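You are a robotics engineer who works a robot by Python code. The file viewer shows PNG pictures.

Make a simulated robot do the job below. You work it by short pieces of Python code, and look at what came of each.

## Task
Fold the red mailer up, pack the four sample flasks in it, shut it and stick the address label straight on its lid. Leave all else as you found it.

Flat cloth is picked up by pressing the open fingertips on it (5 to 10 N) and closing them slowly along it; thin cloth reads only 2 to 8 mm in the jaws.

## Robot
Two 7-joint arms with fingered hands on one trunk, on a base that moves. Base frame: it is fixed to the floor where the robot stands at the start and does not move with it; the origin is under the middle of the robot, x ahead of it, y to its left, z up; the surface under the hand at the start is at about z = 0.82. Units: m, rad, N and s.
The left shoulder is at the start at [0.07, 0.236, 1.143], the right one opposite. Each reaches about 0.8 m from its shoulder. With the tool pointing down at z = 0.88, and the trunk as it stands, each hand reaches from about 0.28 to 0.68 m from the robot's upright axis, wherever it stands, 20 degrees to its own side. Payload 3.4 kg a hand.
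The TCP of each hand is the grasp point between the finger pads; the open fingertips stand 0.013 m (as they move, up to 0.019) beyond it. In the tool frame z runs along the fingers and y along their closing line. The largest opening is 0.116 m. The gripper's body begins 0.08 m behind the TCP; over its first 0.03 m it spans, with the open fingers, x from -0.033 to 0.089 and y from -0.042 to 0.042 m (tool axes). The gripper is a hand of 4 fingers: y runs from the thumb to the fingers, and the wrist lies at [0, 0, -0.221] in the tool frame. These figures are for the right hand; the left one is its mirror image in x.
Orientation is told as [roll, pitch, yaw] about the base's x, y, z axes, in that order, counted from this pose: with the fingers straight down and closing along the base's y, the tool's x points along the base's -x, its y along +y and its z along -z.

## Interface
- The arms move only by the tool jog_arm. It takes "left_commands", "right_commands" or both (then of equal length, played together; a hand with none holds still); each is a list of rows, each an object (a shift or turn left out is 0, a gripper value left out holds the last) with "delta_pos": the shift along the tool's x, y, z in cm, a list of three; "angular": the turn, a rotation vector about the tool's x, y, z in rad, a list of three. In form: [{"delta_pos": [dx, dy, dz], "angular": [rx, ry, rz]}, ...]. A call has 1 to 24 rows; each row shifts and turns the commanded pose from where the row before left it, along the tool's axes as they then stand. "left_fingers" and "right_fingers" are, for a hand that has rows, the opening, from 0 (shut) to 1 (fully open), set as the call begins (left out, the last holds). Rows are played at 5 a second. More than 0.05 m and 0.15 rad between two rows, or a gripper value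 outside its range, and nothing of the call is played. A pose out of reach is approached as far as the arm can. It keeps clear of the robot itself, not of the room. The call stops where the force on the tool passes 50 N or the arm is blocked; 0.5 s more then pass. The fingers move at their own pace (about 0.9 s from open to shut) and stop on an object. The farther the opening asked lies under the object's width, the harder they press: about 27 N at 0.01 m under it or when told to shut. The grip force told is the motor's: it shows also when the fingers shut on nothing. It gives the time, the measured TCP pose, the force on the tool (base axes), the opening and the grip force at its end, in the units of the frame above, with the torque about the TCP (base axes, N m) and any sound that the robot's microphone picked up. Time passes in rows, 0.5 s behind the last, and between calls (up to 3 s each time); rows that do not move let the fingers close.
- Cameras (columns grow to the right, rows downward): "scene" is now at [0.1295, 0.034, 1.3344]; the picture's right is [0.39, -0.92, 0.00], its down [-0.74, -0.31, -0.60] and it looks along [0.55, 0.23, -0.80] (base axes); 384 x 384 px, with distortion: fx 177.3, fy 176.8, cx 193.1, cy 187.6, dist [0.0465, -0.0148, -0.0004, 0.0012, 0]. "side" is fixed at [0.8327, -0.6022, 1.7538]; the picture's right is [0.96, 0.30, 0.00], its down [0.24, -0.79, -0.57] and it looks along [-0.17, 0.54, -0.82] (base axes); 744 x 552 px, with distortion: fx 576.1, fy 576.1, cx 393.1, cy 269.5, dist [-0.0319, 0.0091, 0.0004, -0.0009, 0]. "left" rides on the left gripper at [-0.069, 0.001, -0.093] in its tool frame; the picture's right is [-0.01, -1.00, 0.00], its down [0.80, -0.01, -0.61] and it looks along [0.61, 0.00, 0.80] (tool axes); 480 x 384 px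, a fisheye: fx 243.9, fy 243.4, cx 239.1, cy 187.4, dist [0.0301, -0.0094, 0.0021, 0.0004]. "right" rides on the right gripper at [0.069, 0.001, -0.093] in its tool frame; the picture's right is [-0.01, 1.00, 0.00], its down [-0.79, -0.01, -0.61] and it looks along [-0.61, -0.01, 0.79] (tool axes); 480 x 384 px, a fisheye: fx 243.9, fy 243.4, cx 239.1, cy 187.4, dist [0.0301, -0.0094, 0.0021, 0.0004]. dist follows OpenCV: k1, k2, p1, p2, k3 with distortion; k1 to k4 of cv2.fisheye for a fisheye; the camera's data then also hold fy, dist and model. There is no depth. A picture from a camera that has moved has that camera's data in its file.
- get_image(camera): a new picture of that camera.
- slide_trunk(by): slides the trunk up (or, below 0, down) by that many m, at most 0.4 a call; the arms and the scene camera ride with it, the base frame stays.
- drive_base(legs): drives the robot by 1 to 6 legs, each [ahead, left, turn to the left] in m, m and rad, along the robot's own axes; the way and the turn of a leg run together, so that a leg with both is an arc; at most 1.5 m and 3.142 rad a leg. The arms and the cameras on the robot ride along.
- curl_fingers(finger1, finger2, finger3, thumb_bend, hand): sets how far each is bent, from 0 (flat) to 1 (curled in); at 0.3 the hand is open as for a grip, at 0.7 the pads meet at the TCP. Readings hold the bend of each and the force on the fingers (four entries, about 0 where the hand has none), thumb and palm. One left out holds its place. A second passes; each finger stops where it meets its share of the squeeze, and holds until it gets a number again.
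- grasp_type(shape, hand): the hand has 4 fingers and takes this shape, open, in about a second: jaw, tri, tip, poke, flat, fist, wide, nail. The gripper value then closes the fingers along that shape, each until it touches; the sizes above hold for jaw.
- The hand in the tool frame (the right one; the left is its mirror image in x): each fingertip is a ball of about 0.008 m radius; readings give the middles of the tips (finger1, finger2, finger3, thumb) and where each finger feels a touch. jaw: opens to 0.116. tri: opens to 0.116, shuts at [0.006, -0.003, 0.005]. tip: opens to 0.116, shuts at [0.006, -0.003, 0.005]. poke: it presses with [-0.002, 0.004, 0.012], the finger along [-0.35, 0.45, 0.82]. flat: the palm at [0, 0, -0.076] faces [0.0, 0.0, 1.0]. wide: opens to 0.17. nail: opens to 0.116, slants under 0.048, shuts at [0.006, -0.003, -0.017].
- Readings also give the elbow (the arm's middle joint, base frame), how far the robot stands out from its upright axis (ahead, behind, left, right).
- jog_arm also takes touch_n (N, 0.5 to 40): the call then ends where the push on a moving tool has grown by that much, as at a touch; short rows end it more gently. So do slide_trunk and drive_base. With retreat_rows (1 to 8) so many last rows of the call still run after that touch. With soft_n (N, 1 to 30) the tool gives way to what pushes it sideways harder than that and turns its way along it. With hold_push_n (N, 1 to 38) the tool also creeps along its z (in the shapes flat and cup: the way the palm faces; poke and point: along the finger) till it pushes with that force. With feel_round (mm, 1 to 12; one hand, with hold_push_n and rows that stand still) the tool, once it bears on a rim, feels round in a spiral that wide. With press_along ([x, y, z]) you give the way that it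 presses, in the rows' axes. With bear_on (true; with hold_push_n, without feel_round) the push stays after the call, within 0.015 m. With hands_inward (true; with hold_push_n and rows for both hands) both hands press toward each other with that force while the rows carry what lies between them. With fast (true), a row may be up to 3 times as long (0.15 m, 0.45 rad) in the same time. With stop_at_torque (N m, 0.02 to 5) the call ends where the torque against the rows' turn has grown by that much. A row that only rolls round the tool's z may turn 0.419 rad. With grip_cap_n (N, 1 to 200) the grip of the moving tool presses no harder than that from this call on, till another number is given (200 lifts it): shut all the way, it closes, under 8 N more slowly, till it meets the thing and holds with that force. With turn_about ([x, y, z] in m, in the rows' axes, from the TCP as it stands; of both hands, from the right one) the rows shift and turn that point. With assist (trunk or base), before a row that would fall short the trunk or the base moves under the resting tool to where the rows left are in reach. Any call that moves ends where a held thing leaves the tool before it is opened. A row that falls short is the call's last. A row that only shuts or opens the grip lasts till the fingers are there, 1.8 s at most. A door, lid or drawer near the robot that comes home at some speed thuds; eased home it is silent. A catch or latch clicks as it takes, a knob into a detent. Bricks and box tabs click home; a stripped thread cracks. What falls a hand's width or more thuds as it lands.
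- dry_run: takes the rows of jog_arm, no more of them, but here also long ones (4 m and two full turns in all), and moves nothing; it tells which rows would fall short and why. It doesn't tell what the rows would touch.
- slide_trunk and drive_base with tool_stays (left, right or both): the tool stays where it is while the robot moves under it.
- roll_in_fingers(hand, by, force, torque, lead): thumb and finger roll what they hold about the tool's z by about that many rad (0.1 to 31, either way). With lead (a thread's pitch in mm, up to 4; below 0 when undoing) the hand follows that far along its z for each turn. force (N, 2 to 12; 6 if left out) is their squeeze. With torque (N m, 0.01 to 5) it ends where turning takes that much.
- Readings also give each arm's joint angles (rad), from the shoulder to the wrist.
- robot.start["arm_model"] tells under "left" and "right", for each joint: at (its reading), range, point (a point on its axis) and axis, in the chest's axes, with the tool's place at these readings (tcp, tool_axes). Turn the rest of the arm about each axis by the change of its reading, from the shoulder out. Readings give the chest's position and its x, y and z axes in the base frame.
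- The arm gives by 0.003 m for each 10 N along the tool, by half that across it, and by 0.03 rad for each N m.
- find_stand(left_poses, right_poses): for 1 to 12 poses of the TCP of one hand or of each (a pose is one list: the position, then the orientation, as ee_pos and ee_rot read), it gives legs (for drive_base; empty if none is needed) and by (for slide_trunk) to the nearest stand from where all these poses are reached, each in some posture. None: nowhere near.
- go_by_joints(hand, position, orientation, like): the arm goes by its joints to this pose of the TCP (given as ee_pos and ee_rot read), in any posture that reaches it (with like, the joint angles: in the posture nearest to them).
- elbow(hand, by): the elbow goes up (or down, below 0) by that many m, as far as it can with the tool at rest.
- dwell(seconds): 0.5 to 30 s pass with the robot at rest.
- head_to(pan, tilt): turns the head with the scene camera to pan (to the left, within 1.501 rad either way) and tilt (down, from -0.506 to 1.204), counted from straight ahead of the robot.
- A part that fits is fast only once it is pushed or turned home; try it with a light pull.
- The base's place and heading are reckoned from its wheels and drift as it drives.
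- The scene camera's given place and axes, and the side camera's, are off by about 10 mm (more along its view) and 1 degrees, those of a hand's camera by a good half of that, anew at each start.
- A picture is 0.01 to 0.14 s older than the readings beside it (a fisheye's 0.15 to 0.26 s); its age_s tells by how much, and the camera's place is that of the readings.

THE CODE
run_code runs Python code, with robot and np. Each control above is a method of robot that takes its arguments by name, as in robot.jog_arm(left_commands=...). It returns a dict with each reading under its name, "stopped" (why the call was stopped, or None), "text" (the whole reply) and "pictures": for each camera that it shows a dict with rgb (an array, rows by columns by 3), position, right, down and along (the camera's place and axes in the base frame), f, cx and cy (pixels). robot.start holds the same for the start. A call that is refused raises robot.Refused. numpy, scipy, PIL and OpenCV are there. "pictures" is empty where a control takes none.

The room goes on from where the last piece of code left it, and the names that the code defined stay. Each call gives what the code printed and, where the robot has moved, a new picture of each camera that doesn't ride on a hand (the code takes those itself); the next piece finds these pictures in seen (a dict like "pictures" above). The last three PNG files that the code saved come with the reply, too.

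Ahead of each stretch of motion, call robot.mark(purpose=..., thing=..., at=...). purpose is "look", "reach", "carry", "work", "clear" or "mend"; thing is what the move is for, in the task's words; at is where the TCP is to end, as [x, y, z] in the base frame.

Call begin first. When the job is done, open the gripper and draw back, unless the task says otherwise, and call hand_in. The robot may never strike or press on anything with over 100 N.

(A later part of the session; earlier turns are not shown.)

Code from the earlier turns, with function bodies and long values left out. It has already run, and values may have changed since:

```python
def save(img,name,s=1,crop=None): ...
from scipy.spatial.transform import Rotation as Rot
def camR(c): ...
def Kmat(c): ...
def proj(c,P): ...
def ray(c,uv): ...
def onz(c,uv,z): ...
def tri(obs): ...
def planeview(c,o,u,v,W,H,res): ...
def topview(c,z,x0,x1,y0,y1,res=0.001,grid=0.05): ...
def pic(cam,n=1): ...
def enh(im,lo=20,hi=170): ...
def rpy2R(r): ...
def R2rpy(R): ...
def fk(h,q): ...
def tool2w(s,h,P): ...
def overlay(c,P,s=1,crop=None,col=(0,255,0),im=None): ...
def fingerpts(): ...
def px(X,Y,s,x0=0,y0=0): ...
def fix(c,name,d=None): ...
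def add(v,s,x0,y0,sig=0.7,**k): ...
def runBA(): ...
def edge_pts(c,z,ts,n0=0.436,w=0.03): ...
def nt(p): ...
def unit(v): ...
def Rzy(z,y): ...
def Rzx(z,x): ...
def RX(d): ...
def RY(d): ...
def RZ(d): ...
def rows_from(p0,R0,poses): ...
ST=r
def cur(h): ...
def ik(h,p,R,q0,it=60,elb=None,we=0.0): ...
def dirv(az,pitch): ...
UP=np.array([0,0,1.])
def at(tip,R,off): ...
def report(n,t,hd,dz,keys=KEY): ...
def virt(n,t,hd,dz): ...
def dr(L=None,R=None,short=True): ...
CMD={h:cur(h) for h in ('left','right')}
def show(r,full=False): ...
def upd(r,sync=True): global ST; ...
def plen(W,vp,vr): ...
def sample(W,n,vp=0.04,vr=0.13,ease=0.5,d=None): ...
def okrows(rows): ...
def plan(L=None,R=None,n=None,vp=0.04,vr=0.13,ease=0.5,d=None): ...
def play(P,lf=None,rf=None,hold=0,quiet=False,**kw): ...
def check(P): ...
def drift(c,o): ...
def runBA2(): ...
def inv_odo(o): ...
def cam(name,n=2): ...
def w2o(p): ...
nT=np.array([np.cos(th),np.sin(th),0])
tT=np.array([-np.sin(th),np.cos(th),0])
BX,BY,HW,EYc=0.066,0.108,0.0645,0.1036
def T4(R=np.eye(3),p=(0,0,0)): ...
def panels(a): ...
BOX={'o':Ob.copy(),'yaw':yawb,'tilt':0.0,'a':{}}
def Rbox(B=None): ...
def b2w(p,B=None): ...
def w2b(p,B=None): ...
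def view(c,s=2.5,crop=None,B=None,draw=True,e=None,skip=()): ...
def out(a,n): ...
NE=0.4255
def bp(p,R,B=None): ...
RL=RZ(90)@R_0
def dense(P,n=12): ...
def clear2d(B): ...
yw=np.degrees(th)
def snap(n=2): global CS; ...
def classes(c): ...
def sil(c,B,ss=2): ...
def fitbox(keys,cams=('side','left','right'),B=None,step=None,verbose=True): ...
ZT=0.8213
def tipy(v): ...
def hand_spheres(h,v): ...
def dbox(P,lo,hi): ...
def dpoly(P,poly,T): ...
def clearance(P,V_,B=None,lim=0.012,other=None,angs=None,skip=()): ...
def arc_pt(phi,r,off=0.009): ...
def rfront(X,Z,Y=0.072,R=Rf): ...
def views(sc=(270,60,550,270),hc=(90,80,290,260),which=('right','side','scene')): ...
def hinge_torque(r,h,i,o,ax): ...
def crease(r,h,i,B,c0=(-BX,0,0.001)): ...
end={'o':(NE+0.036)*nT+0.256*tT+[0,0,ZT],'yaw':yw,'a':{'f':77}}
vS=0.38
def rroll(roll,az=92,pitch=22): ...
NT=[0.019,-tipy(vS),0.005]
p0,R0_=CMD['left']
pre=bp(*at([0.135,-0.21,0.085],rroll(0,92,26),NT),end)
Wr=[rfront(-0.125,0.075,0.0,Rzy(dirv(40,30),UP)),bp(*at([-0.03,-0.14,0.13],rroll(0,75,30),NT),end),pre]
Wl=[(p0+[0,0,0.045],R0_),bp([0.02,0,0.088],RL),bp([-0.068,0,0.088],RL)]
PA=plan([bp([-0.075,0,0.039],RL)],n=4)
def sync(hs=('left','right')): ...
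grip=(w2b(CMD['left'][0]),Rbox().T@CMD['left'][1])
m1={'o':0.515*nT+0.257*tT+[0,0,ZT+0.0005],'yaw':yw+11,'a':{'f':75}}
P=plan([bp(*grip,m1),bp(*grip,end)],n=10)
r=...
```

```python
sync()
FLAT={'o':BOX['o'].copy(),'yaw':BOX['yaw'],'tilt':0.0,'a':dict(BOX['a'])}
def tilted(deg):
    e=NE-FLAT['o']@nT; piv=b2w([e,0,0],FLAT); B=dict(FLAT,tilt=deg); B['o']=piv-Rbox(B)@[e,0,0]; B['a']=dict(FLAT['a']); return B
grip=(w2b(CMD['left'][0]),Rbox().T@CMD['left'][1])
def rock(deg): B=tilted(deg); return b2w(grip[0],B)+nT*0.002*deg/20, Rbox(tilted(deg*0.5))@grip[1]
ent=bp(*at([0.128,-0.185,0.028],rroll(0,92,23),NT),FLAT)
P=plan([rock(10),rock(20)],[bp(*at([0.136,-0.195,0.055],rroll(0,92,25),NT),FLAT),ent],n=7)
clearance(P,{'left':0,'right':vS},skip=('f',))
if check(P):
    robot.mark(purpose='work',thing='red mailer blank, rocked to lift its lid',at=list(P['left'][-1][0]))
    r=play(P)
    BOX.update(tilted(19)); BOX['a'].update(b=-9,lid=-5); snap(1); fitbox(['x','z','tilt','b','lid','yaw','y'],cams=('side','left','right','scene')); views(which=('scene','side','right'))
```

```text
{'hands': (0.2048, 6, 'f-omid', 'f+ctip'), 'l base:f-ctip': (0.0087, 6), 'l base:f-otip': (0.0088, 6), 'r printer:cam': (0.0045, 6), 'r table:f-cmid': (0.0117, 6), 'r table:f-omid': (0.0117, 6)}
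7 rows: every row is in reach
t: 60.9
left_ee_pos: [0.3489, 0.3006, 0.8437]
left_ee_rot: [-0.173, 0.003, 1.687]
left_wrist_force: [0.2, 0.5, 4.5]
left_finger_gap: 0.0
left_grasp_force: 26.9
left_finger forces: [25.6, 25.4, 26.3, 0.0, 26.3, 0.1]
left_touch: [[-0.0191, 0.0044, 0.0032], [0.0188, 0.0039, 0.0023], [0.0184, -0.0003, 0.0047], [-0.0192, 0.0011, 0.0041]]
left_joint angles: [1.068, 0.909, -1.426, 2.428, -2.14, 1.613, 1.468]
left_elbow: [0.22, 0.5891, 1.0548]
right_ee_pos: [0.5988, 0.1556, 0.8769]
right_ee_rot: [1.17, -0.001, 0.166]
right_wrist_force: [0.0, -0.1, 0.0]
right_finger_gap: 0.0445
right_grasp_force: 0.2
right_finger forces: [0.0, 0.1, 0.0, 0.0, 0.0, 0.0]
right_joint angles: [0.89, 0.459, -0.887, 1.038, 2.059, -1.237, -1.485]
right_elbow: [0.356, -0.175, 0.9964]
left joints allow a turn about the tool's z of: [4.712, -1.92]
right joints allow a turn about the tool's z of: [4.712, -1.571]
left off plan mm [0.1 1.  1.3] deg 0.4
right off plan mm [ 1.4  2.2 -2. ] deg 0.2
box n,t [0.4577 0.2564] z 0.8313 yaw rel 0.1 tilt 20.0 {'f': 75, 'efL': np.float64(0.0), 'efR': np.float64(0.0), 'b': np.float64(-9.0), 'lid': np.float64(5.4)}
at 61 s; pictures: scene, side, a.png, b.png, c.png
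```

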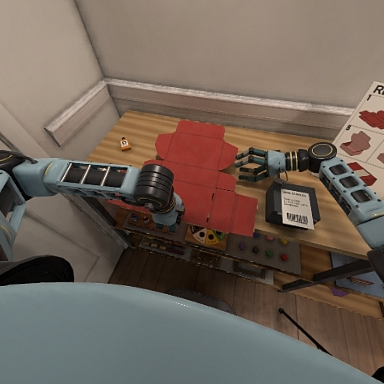

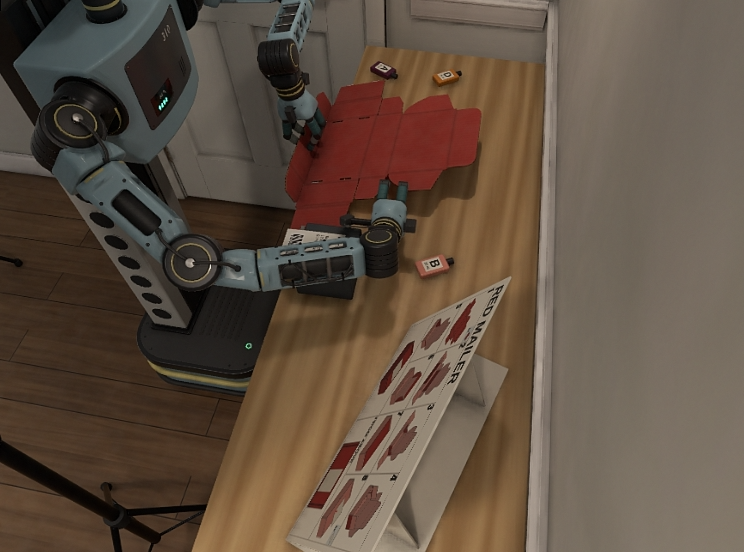

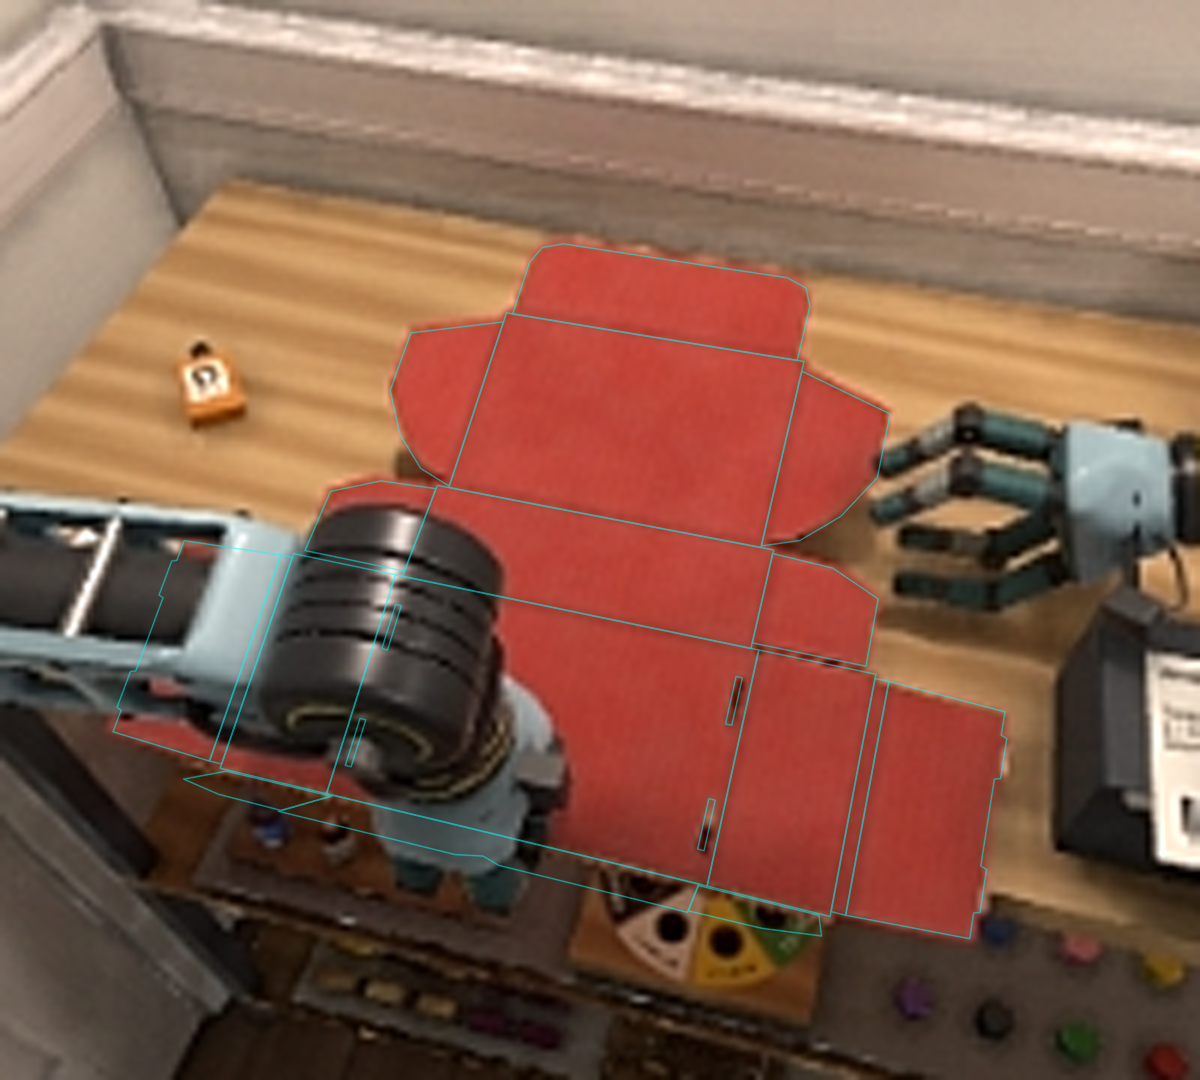

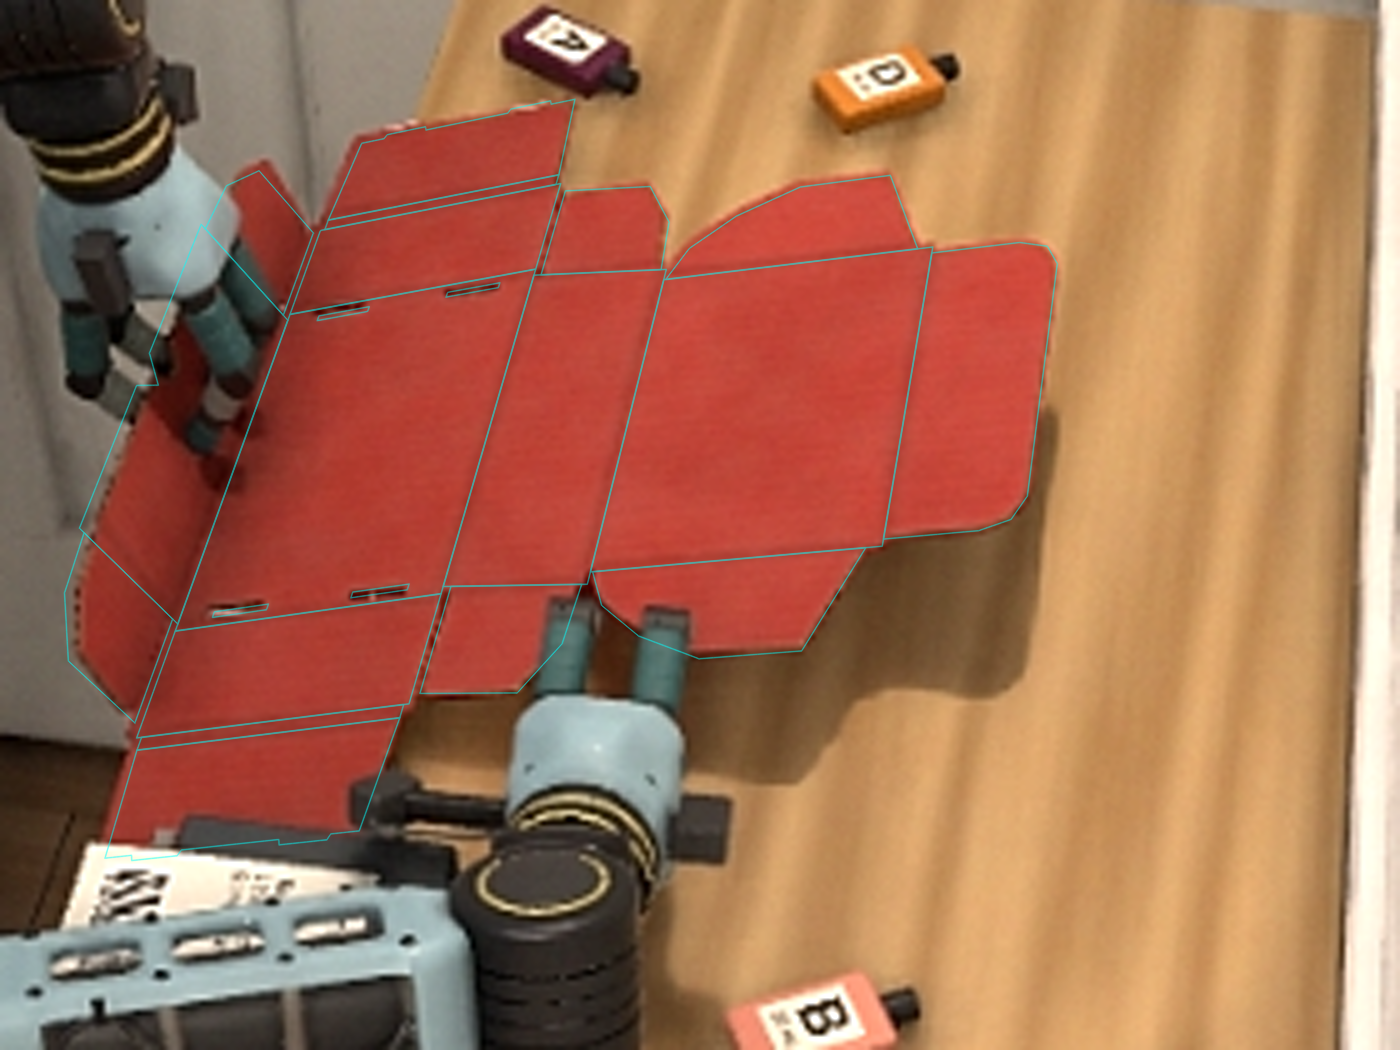

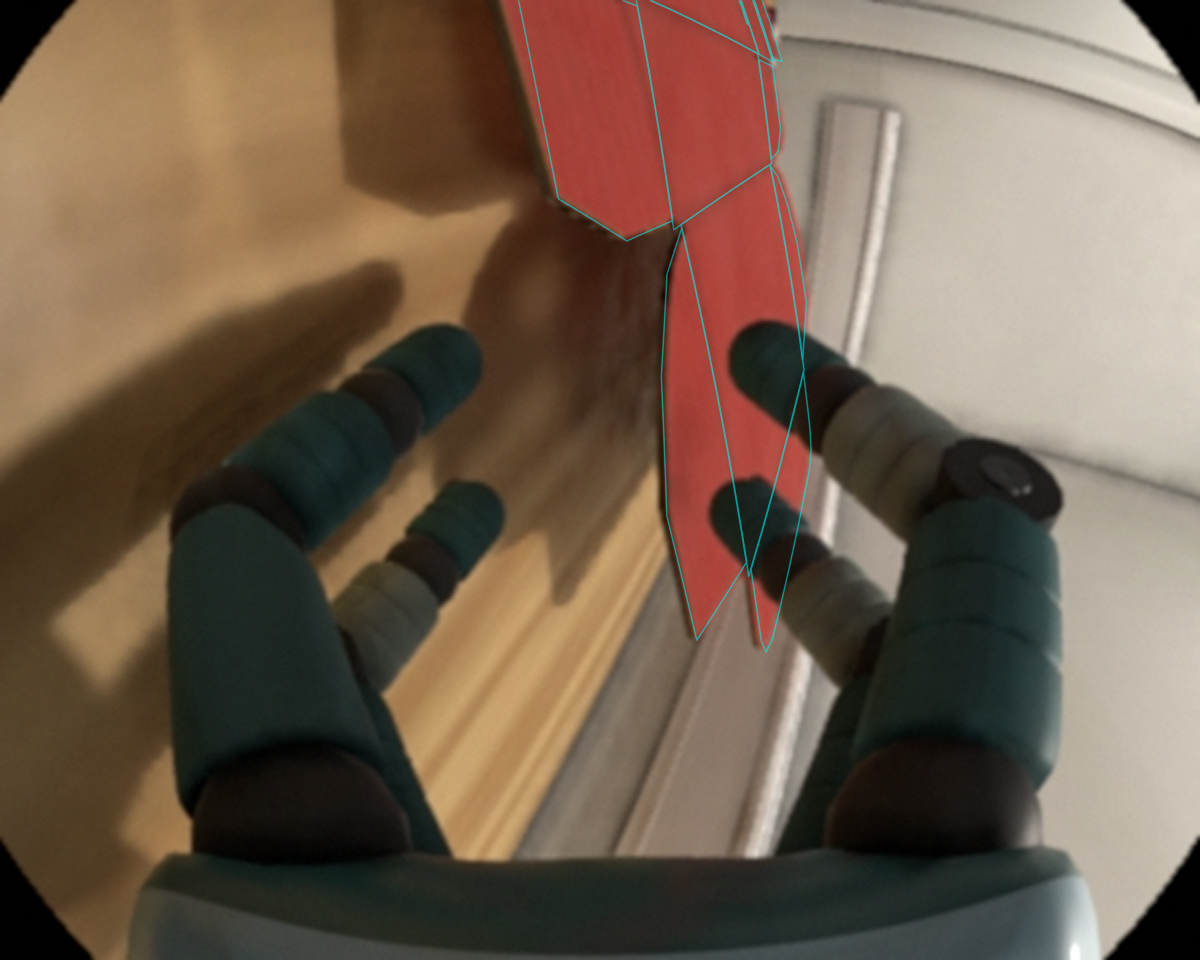

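```python
sync()
def back_pose(a,r=0.052,Y=-0.102,roll=None,B=None,pitch=23,az=92):
    x,z=arc_pt(a,r); roll=min(a-10,103) if roll is None else roll
    return bp(*at([BX-x,Y,z],rroll(roll,az,pitch),NT),B or FLAT)
ins=[bp(*at([0.124,-0.14,0.026],rroll(4,92,23),NT),FLAT),bp(*at([0.114,-0.102,0.0245],rroll(8,92,23),NT),FLAT)]
PI=plan(None,ins,n=6); clearance(PI,{'left':0,'right':vS},lim=0.008)
sv=dict(CMD); CMD['right']=PI['right'][-1]
RH=RY(-8)@RL; IT=[0,-0.066,0.005]
hold=bp(*at([0.002,0,0.008],RH,IT),FLAT); CMD['left']=hold
ths=[42,50,59,68,77,86,95,104,112,120,127,132,135]
PS={'right':[back_pose(a,roll=ro) for a,ro in zip(ths,[16,24.3,32.6,41,49.3,57.6,66,74.3,82.6,90,96,100,102])]}
clearance(PS,{'left':1,'right':vS},B=FLAT,lim=0.01,angs=[{'b':a,'lid':min(0,(117-a)*1.35)} for a in ths])
clearance({'left':[hold]*len(ths)},{'left':1,'right':vS},B=FLAT,lim=0.008,angs=[{'b':a,'lid':min(0,(117-a)*1.35)} for a in ths])
print(okrows(rows_from(*CMD['right'],PS['right'])))
CMD.update(sv); check({'right':PI['right'][1::2]+PS['right'],'left':[CMD['left']]*3+[hold]*len(ths)})
```

```text
{'r printer:cam': (0.0072, 0), 'hands': (0.1427, 5, 'f-omid', 'f+ctip'), 'r ebR:f-cprox': (0.0009, 5), 'r dR:f-oprox': (0.0065, 5)}
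{'r b:f-cmid': (0.0033, 0), 'r b:f-ctip': (-0.0, 10), 'r ebR:f-cprox': (-0.0013, 0), 'r ebR:f-cmid': (0.0011, 0), 'r ebR:f-ctip': (0.0001, 0), 'r lid:f-ctip': (0.0075, 12), 'r dR:f-ctip': (0.0078, 12), 'r dR:f-oprox': (0.0072, 2), 'hands': (0.0542, 10, 'f-oprox', 'f+otip'), 'r dR:palm': (0.0018, 6), 'r dR:lug': (0.0096, 4), 'r dR:f+oprox': (0.0008, 8), 'r label:wrist': (0.0058, 12), 'r lid:f-otip': (0.0086, 12), 'r printer:wrist': (0.0088, 12), 'r iR:cam': (0.0081, 12)}
{'l table:f-cmid': (0.0074, 12), 'l table:f-ctip': (0.0, 0), 'l table:f-omid': (0.0074, 12), 'l table:f-otip': (0.0, 0), 'l base:f-cmid': (0.0054, 12), 'l base:f-ctip': (-0.002, 0), 'l base:f-omid': (0.0054, 12), 'l base:f-otip': (-0.002, 0), 'hands': (0.1182, 12, 'f-omid', 'f+ctip'), 'l tuck:wrist': (-0.016, 9)}
True
16 rows: every row is in reach
at 61 s; pictures: scene, side
```

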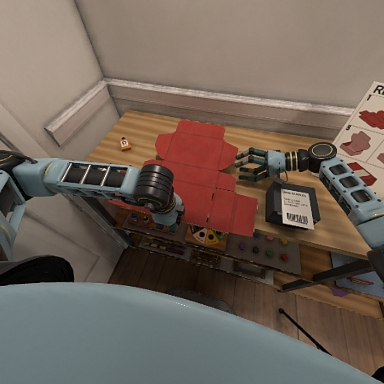

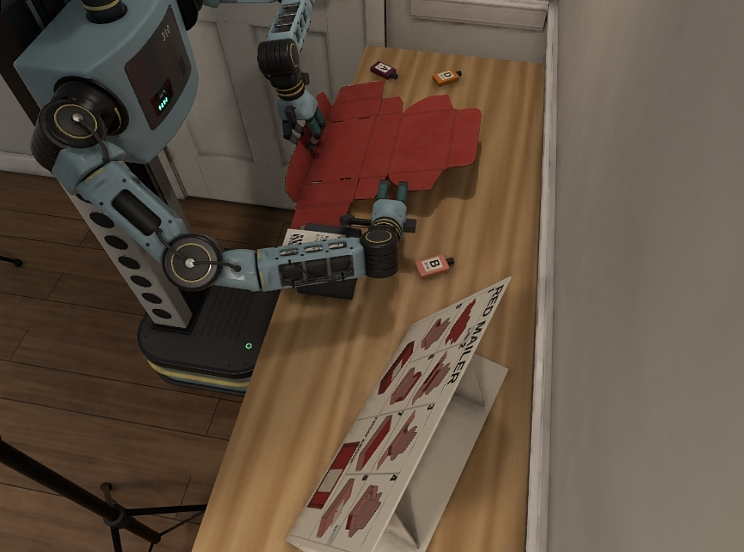

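```python
robot.mark(purpose='reach',thing='back wall of the red mailer',at=list(PI['right'][-1][0]))
r=play(PI,quiet=True); print(r['right_finger forces'],r['right_wrist_force'])
robot.mark(purpose='work',thing='red mailer blank, laid back on the fingers',at=list(rock(11)[0]))
r=play(plan([(rock(11)[0],Rbox(FLAT)@RY(-8)@grip[1])],n=3),quiet=True); print(r['right_finger forces'],r['left_wrist_force'])
r=play({'left':[CMD['left']]*3},lf=1.0)
BOX.update(tilted(11)); BOX['a'].update(b=0,lid=0); snap(1); fitbox(['x','z','tilt','b','lid','yaw','y'],cams=('side','left','right','scene')); views(which=('left','side','right'))
```

```text
[0.0, 0.0, 0.0, 0.0, 0.0, 0.0] [0.1, 0.5, -0.4]
[0.0, 0.1, 0.0, 0.0, 0.9, 0.0] [-1.2, 1.3, 0.1]
t: 65.5
left_ee_pos: [0.3508, 0.301, 0.848]
left_ee_rot: [-0.138, 0.002, 1.688]
left_wrist_force: [1.4, 0.0, -0.1]
left_mean force: [-0.26, 0.17, 0.23]
left_finger_gap: 0.1151
left_grasp_force: 0.0
left_finger forces: [0.0, 0.0, 0.1, 0.0, 0.0, 0.1]
left_joint angles: [1.08, 0.899, -1.405, 2.398, -2.079, 1.623, 1.447]
left_elbow: [0.2217, 0.5866, 1.0591]
right_ee_pos: [0.5686, 0.2338, 0.8778]
right_ee_rot: [1.165, -0.131, 0.218]
right_wrist_force: [0.2, -0.2, 0.0]
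right_mean force: [0.13, -0.24, -0.38]
right_finger_gap: 0.0441
right_grasp_force: 0.1
right_finger forces: [0.1, 0.0, 0.1, 0.1, 0.4, 0.0]
right_joint angles: [0.853, 0.358, -0.92, 1.161, 1.941, -1.084, -1.48]
right_elbow: [0.3519, -0.1458, 0.9829]
left joints allow a turn about the tool's z of: [4.538, -1.745]
left off plan mm [-1.   1.  -1.2] deg 0.3
box n,t [0.4541 0.2519] z 0.8338 yaw rel -1.4 tilt 10.1 {'f': 75, 'efL': np.float64(0.0), 'efR': np.float64(0.0), 'b': np.float64(0.0), 'lid': np.float64(-3.0)}
at 66 s; pictures: scene, side, a.png, b.png, c.png
```

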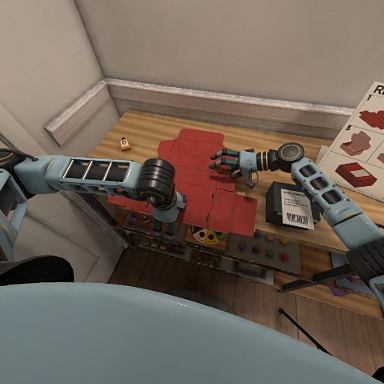

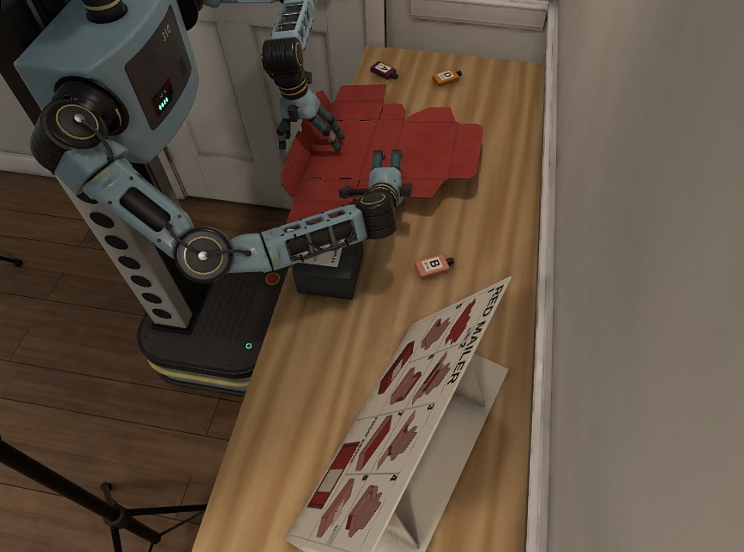

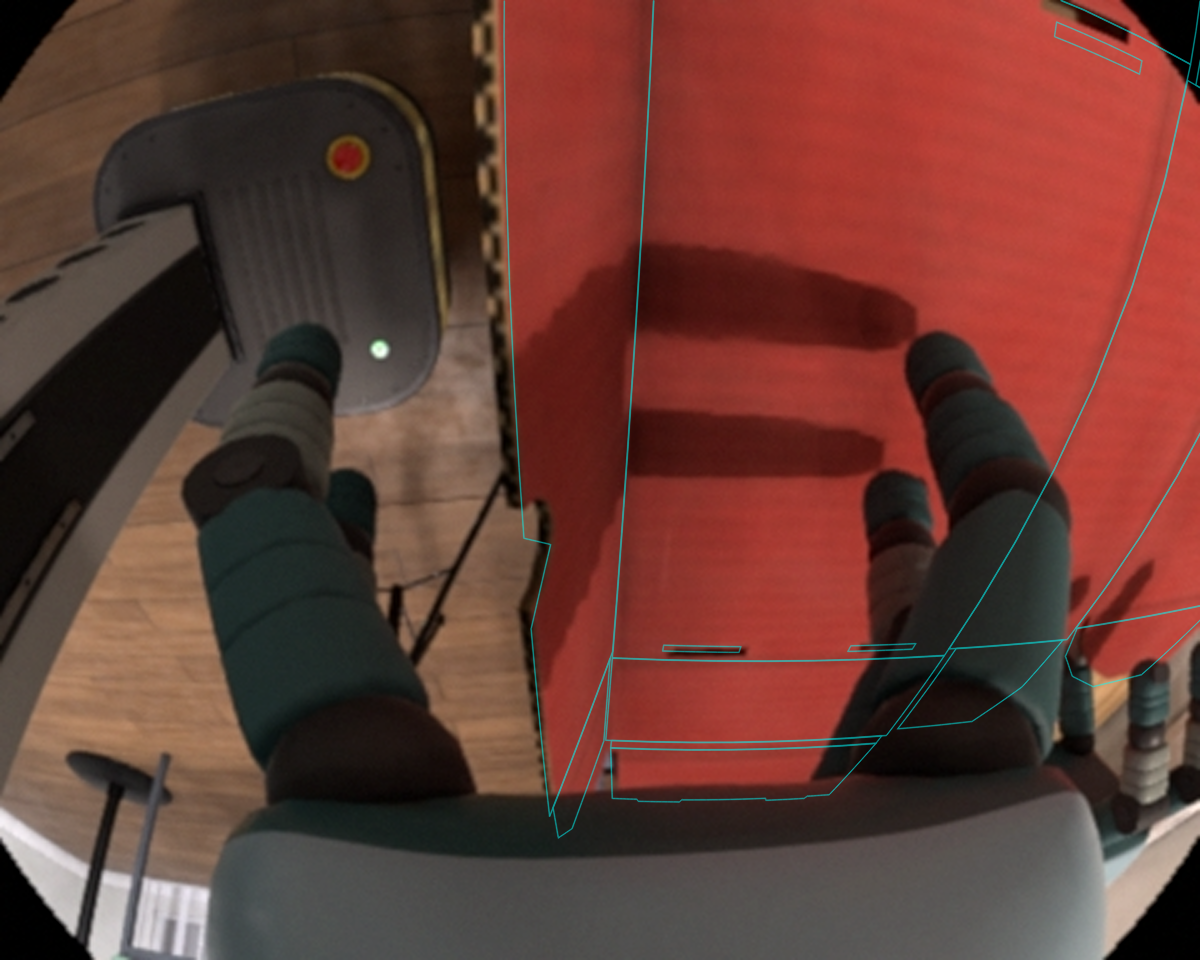

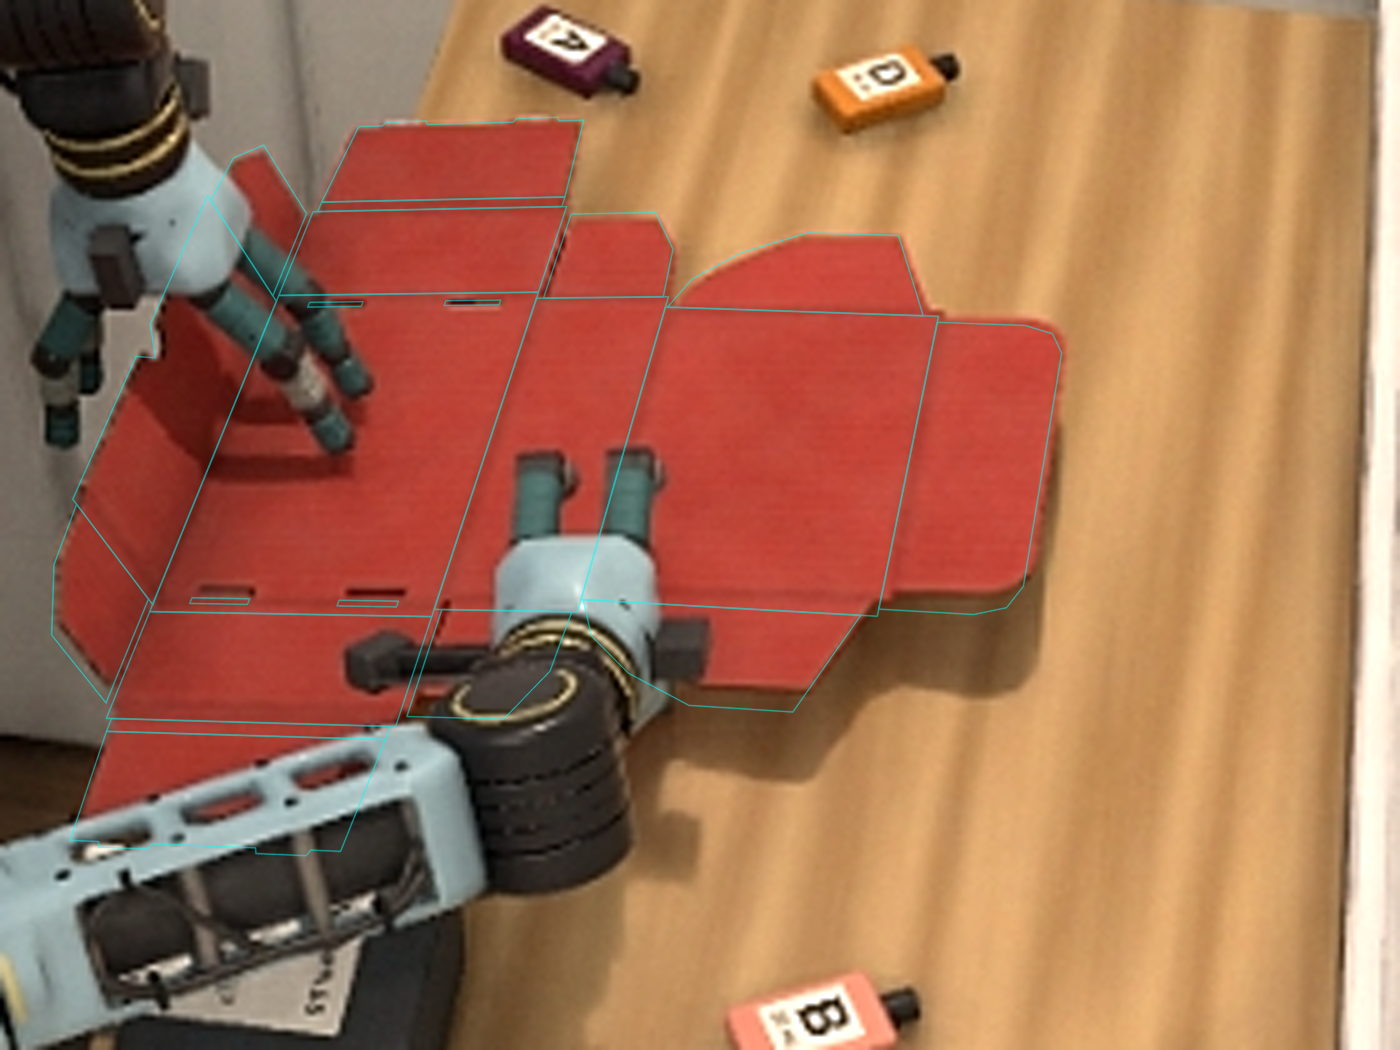

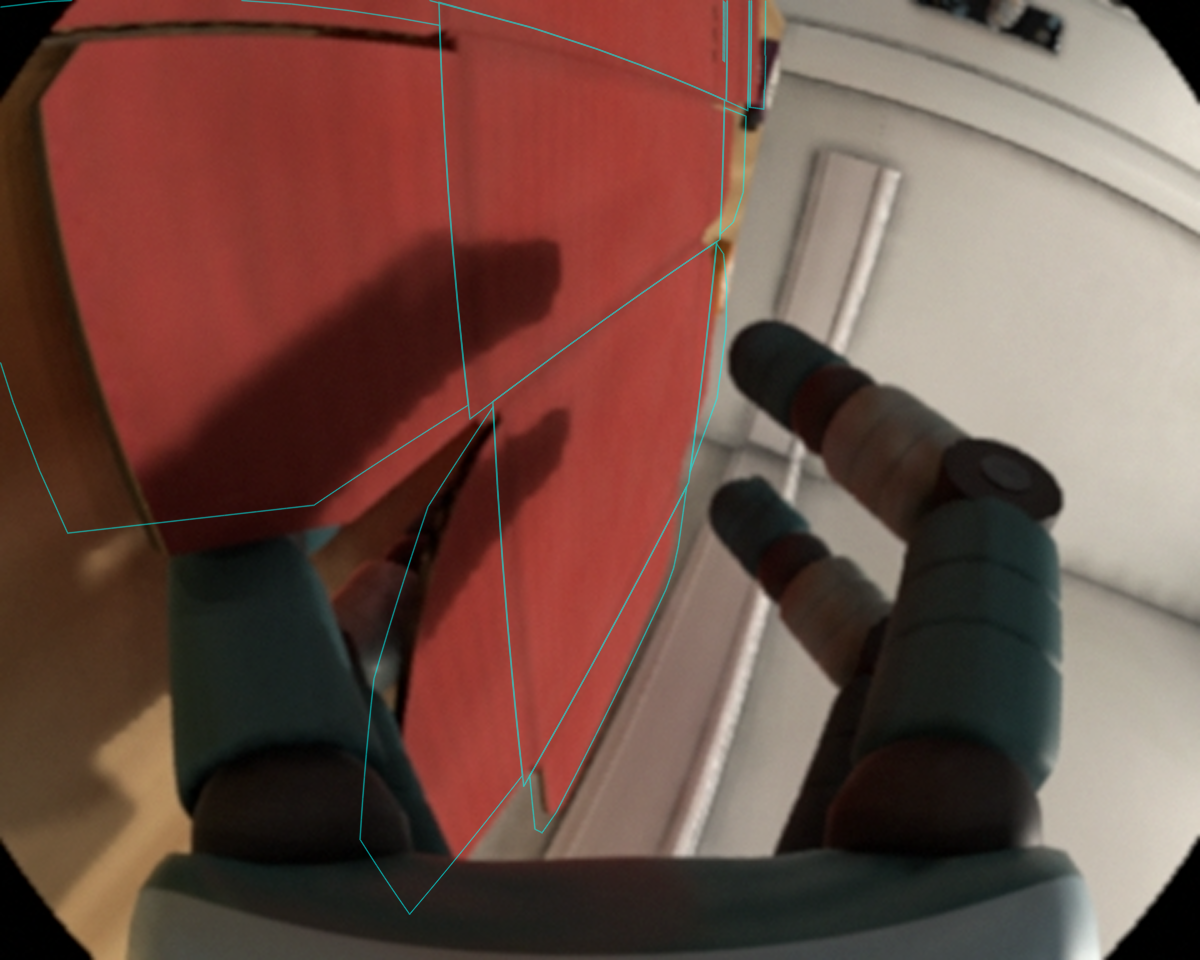

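```python
sync()
FLAT['o']=0.456*nT+0.256*tT+[0,0,ZT]; FLAT['yaw']=yw-1
hold=bp(*at([0.008,0,0.0085],RH,IT),FLAT)
P=plan([bp(*at([0.004,0,0.024],RH,IT),FLAT),hold],n=6)
robot.mark(purpose='work',thing='floor of the red mailer, held down',at=list(hold[0]))
r=play(P,quiet=True); print(r['left_wrist_force'],r['right_finger forces'])
r=play({'left':[CMD['left']]*5},hold_push_n=17)
BOX.update(FLAT); BOX['a']=dict(FLAT['a'],b=38,lid=-3); snap(1); fitbox(['x','b','lid','yaw','y','ebR'],cams=('side','left','right','scene')); views(which=('left','side','right'))
print(w2b(tool2w(r,'left',r['left_fingertips'])).round(4)); print(w2b(tool2w(r,'right',r['right_fingertips'])).round(4))
```

```text
[-3.6, 0.8, 8.7] [0.0, 0.0, 0.0, 0.0, 2.9, 0.0]
t: 68.7
left_ee_pos: [0.3652, 0.3028, 0.8272]
left_ee_rot: [-0.169, 0.001, 1.675]
left_wrist_force: [-3.2, 0.9, 14.0]
left_mean force: [-4.25, 0.73, 12.39]
left_finger_gap: 0.1139
left_grasp_force: 0.0
left_finger forces: [0.0, 0.0, 9.1, 0.0, 5.8, 0.1]
left_touch: [-, -, [0.0186, -0.0656, 0.0107], [-0.0185, -0.066, 0.0097]]
left_joint angles: [1.047, 0.892, -1.438, 2.34, -2.164, 1.564, 1.4]
left_elbow: [0.2198, 0.5849, 1.0492]
right_ee_pos: [0.5673, 0.2345, 0.8771]
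right_ee_rot: [1.167, -0.132, 0.217]
right_wrist_force: [1.4, 0.8, -5.1]
right_mean force: [1.31, -0.01, -3.76]
right_finger_gap: 0.0447
right_grasp_force: 0.1
right_finger forces: [0.1, 0.0, 0.1, 0.0, 4.6, 0.1]
right_touch: [-, -, -, [0.0197, -0.0257, 0.0003]]
right_joint angles: [0.853, 0.354, -0.92, 1.154, 1.943, -1.086, -1.489]
right_elbow: [0.3534, -0.1475, 0.9848]
left joints allow a turn about the tool's z of: [4.538, -2.094]
left off plan mm [ 1.1 -0.3  1.6] deg 1.7
box n,t [0.4515 0.2467] z 0.8213 yaw rel 1.5 tilt 0.0 {'f': 75, 'efL': np.float64(0.0), 'efR': np.float64(0.0), 'b': np.float64(26.0), 'lid': np.float64(-6.0), 'ebR': np.float64(21.0)}
[[-0.1151  0.033  -0.0103]
 [-0.1172 -0.0048 -0.0094]
 [ 0.0139 -0.01    0.0132]
 [ 0.014   0.0269  0.0129]]
[[ 0.1142 -0.0718  0.0796]
 [ 0.1513 -0.0695  0.0839]
 [ 0.1607 -0.0907  0.0284]
 [ 0.1237 -0.0946  0.0248]]
at 69 s; pictures: scene, side, a.png, b.png, c.png
```

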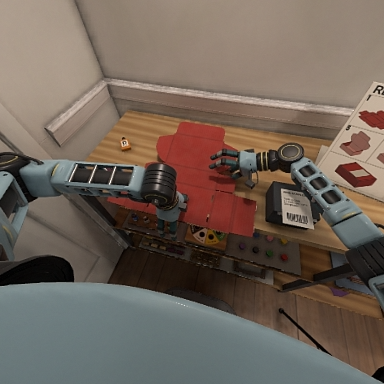

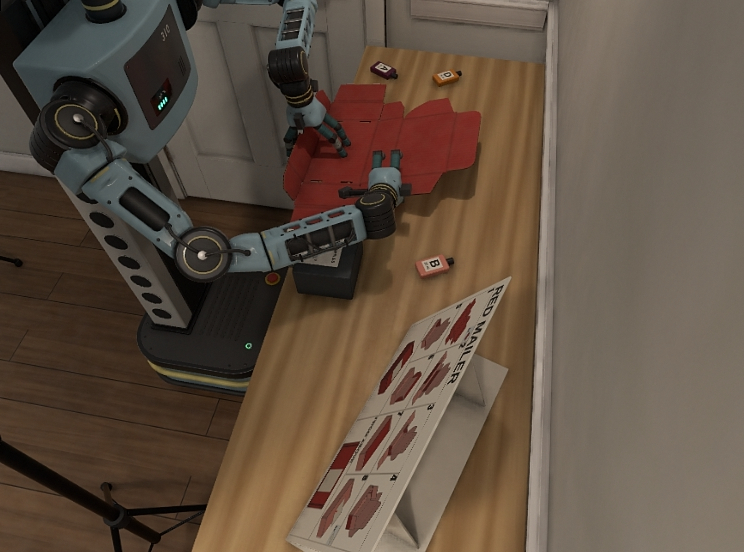

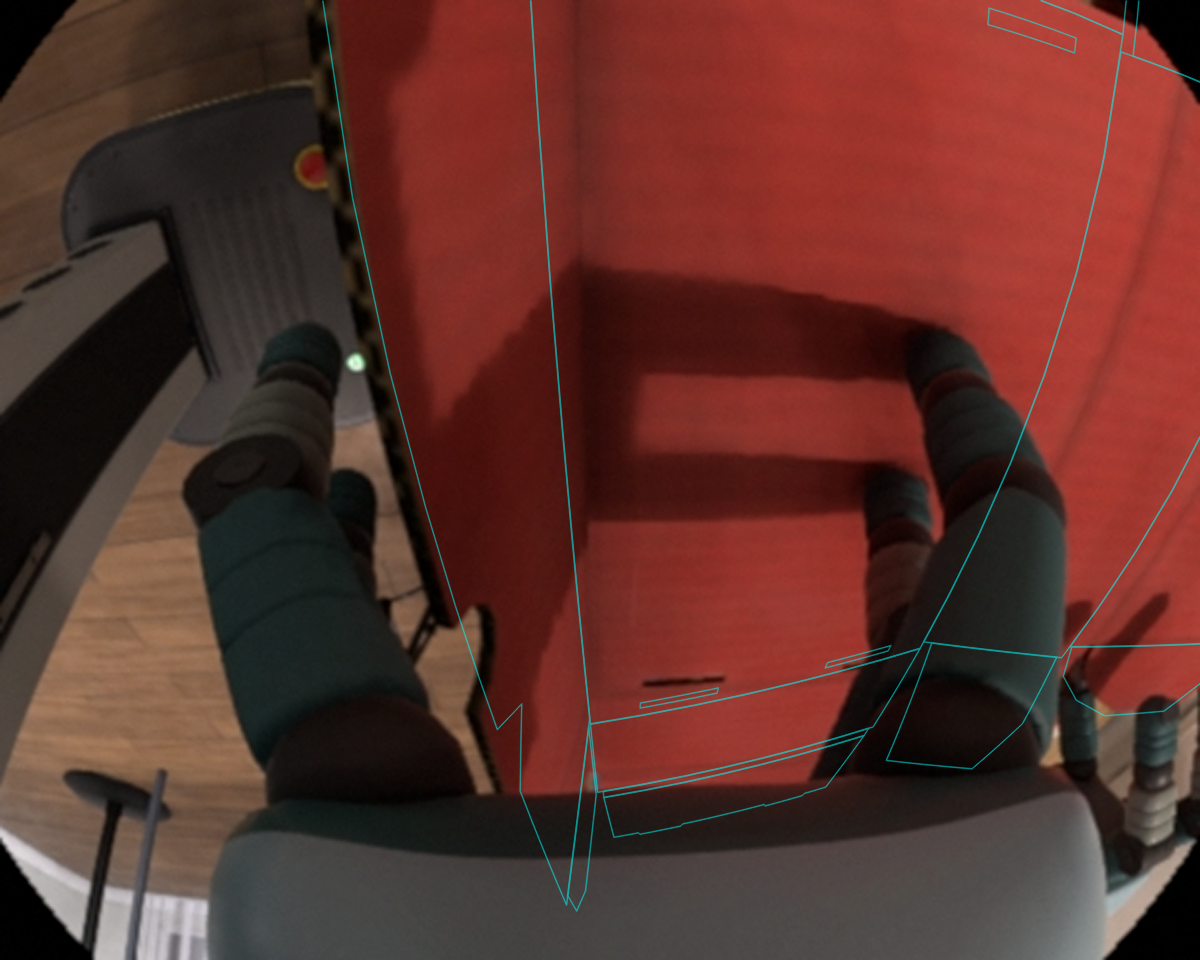

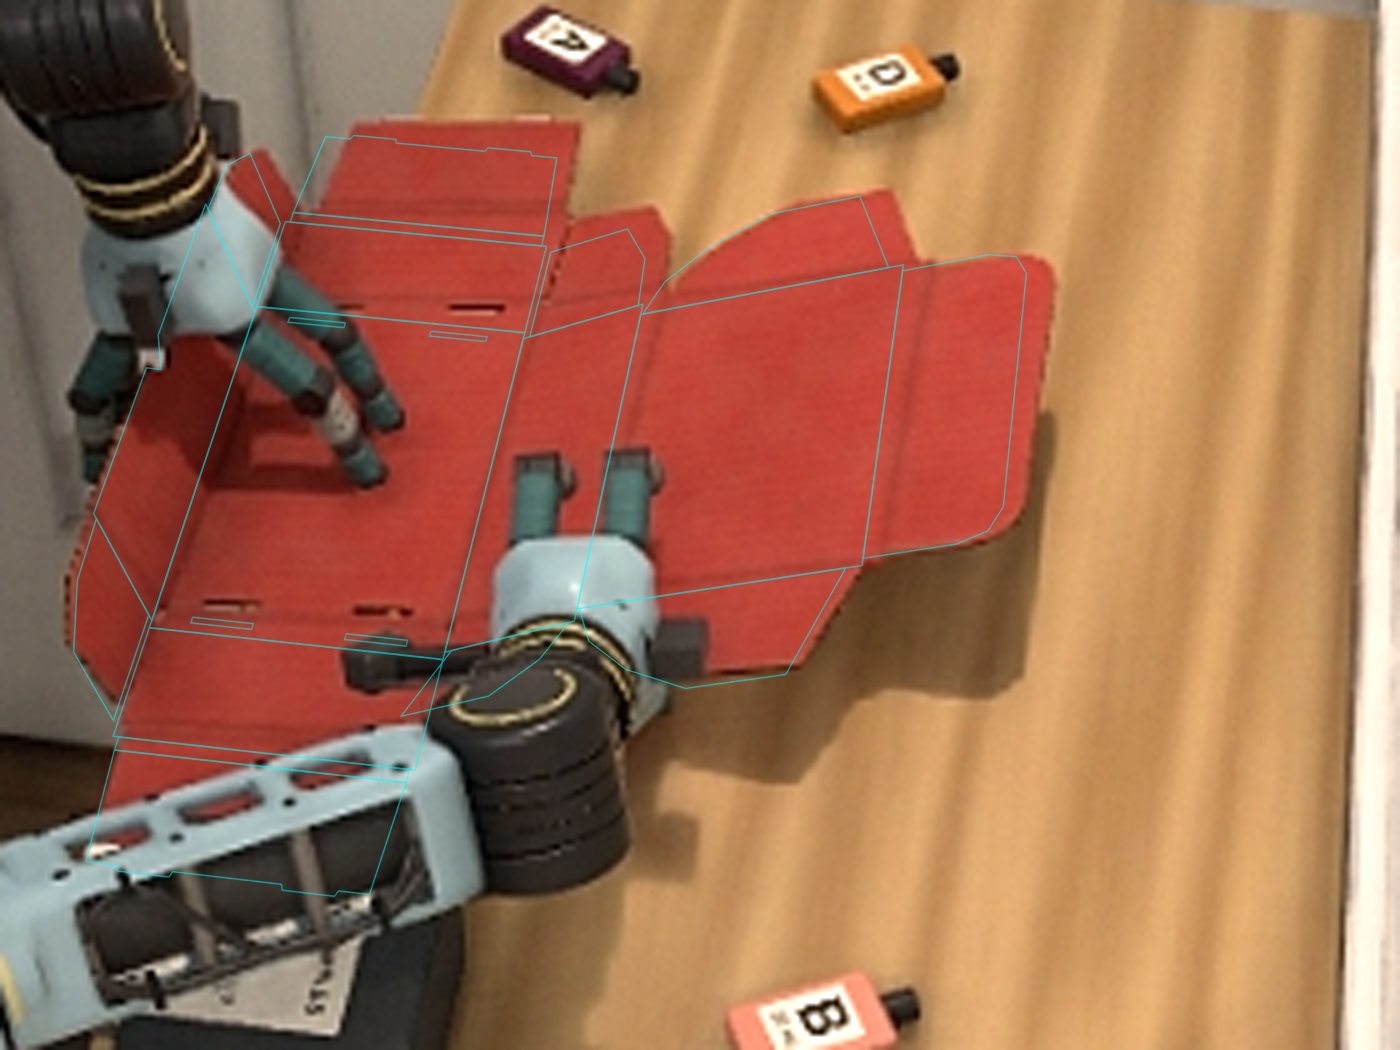

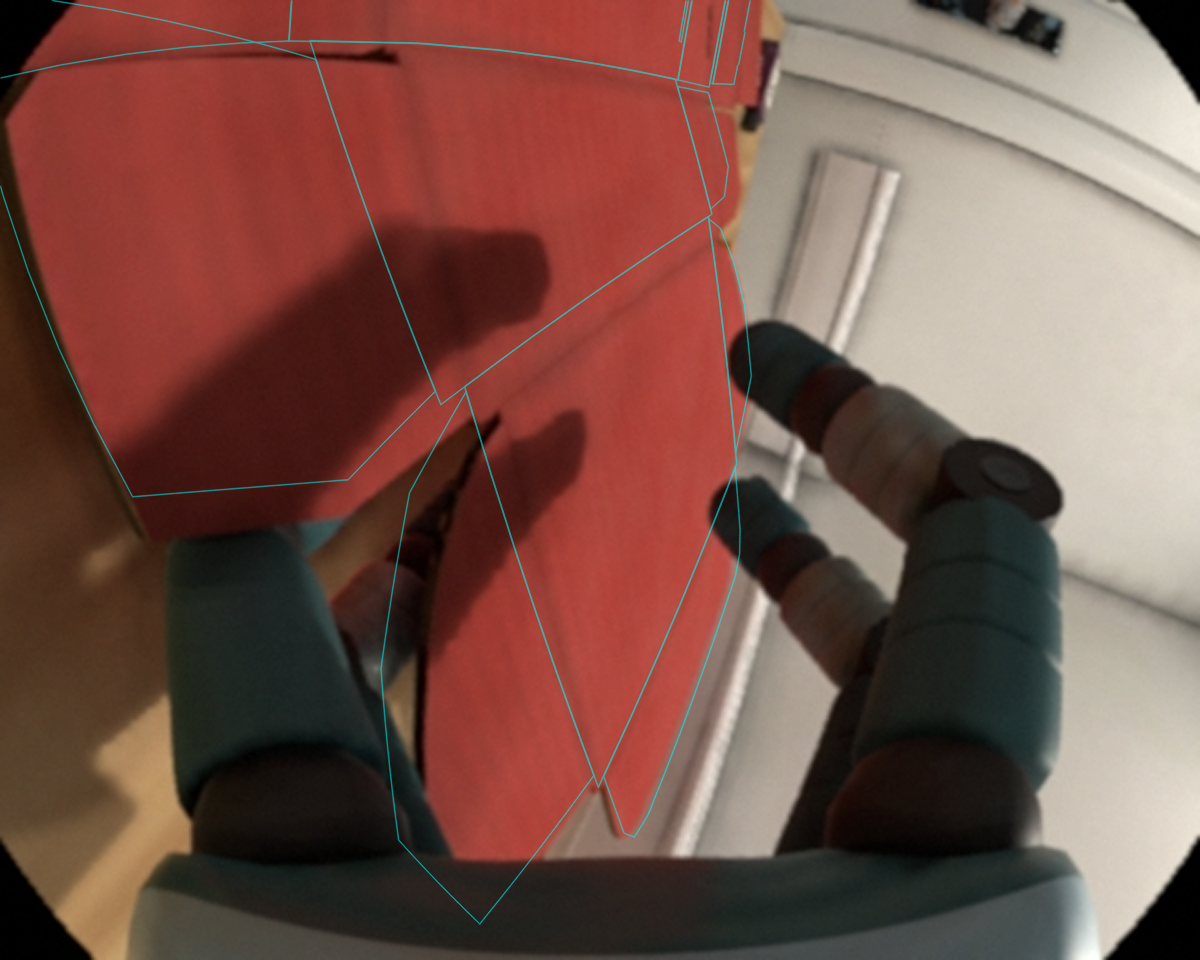

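```python
r=play({'left':[CMD['left']]*6},hold_push_n=27)
BOX.update(tilted(3)); BOX['a']=dict(FLAT['a'],b=30,lid=0,ebR=0); snap(1); fitbox(['x','z','tilt','b','lid','yaw','y'],cams=('side','left','right','scene')); views(which=('left','side','right'))
print(w2b(tool2w(r,'left',r['left_fingertips'])).round(4)); print(w2b(tool2w(r,'right',r['right_fingertips'])).round(4))
```

```text
t: 70.6
left_ee_pos: [0.3659, 0.3025, 0.8232]
left_ee_rot: [-0.186, 0.0, 1.673]
left_wrist_force: [-5.8, 2.3, 20.1]
left_mean force: [-6.3, 1.7, 19.58]
left_finger_gap: 0.1156
left_grasp_force: 0.1
left_finger forces: [0.0, 0.0, 7.5, 0.0, 14.5, 0.0]
left_touch: [-, -, [0.019, -0.0663, 0.0102], [-0.0188, -0.0656, 0.0104]]
left_joint angles: [1.037, 0.894, -1.45, 2.34, -2.201, 1.552, 1.403]
left_elbow: [0.221, 0.5848, 1.0471]
right_ee_pos: [0.5658, 0.2342, 0.8764]
right_ee_rot: [1.167, -0.133, 0.217]
right_wrist_force: [0.5, 0.0, -7.2]
right_mean force: [1.1, -0.28, -5.83]
right_finger_gap: 0.0443
right_grasp_force: 0.0
right_finger forces: [0.0, 0.1, 0.0, 0.0, 5.9, 0.0]
right_touch: [-, -, -, [0.0194, -0.0254, 0.0009]]
right_joint angles: [0.852, 0.353, -0.918, 1.15, 1.943, -1.084, -1.492]
right_elbow: [0.355, -0.1455, 0.9842]
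left joints allow a turn about the tool's z of: [4.538, -2.094]
left off plan mm [ 0.7 -0.3 -4. ] deg 1.0
box n,t [0.453  0.2519] z 0.8311 yaw rel -0.1 tilt -1.8 {'f': 75, 'efL': np.float64(0.0), 'efR': np.float64(0.0), 'b': np.float64(30.0), 'lid': np.float64(-3.0), 'ebR': 0}
[[-0.1156  0.0243 -0.0288]
 [-0.1167 -0.0135 -0.028 ]
 [ 0.0131 -0.0161  0.0009]
 [ 0.0137  0.023   0.001 ]]
[[ 0.111  -0.0739  0.0726]
 [ 0.1478 -0.0706  0.0781]
 [ 0.1597 -0.0914  0.023 ]
 [ 0.1227 -0.0957  0.0181]]
at 71 s; pictures: scene, side, a.png, b.png, c.png
```

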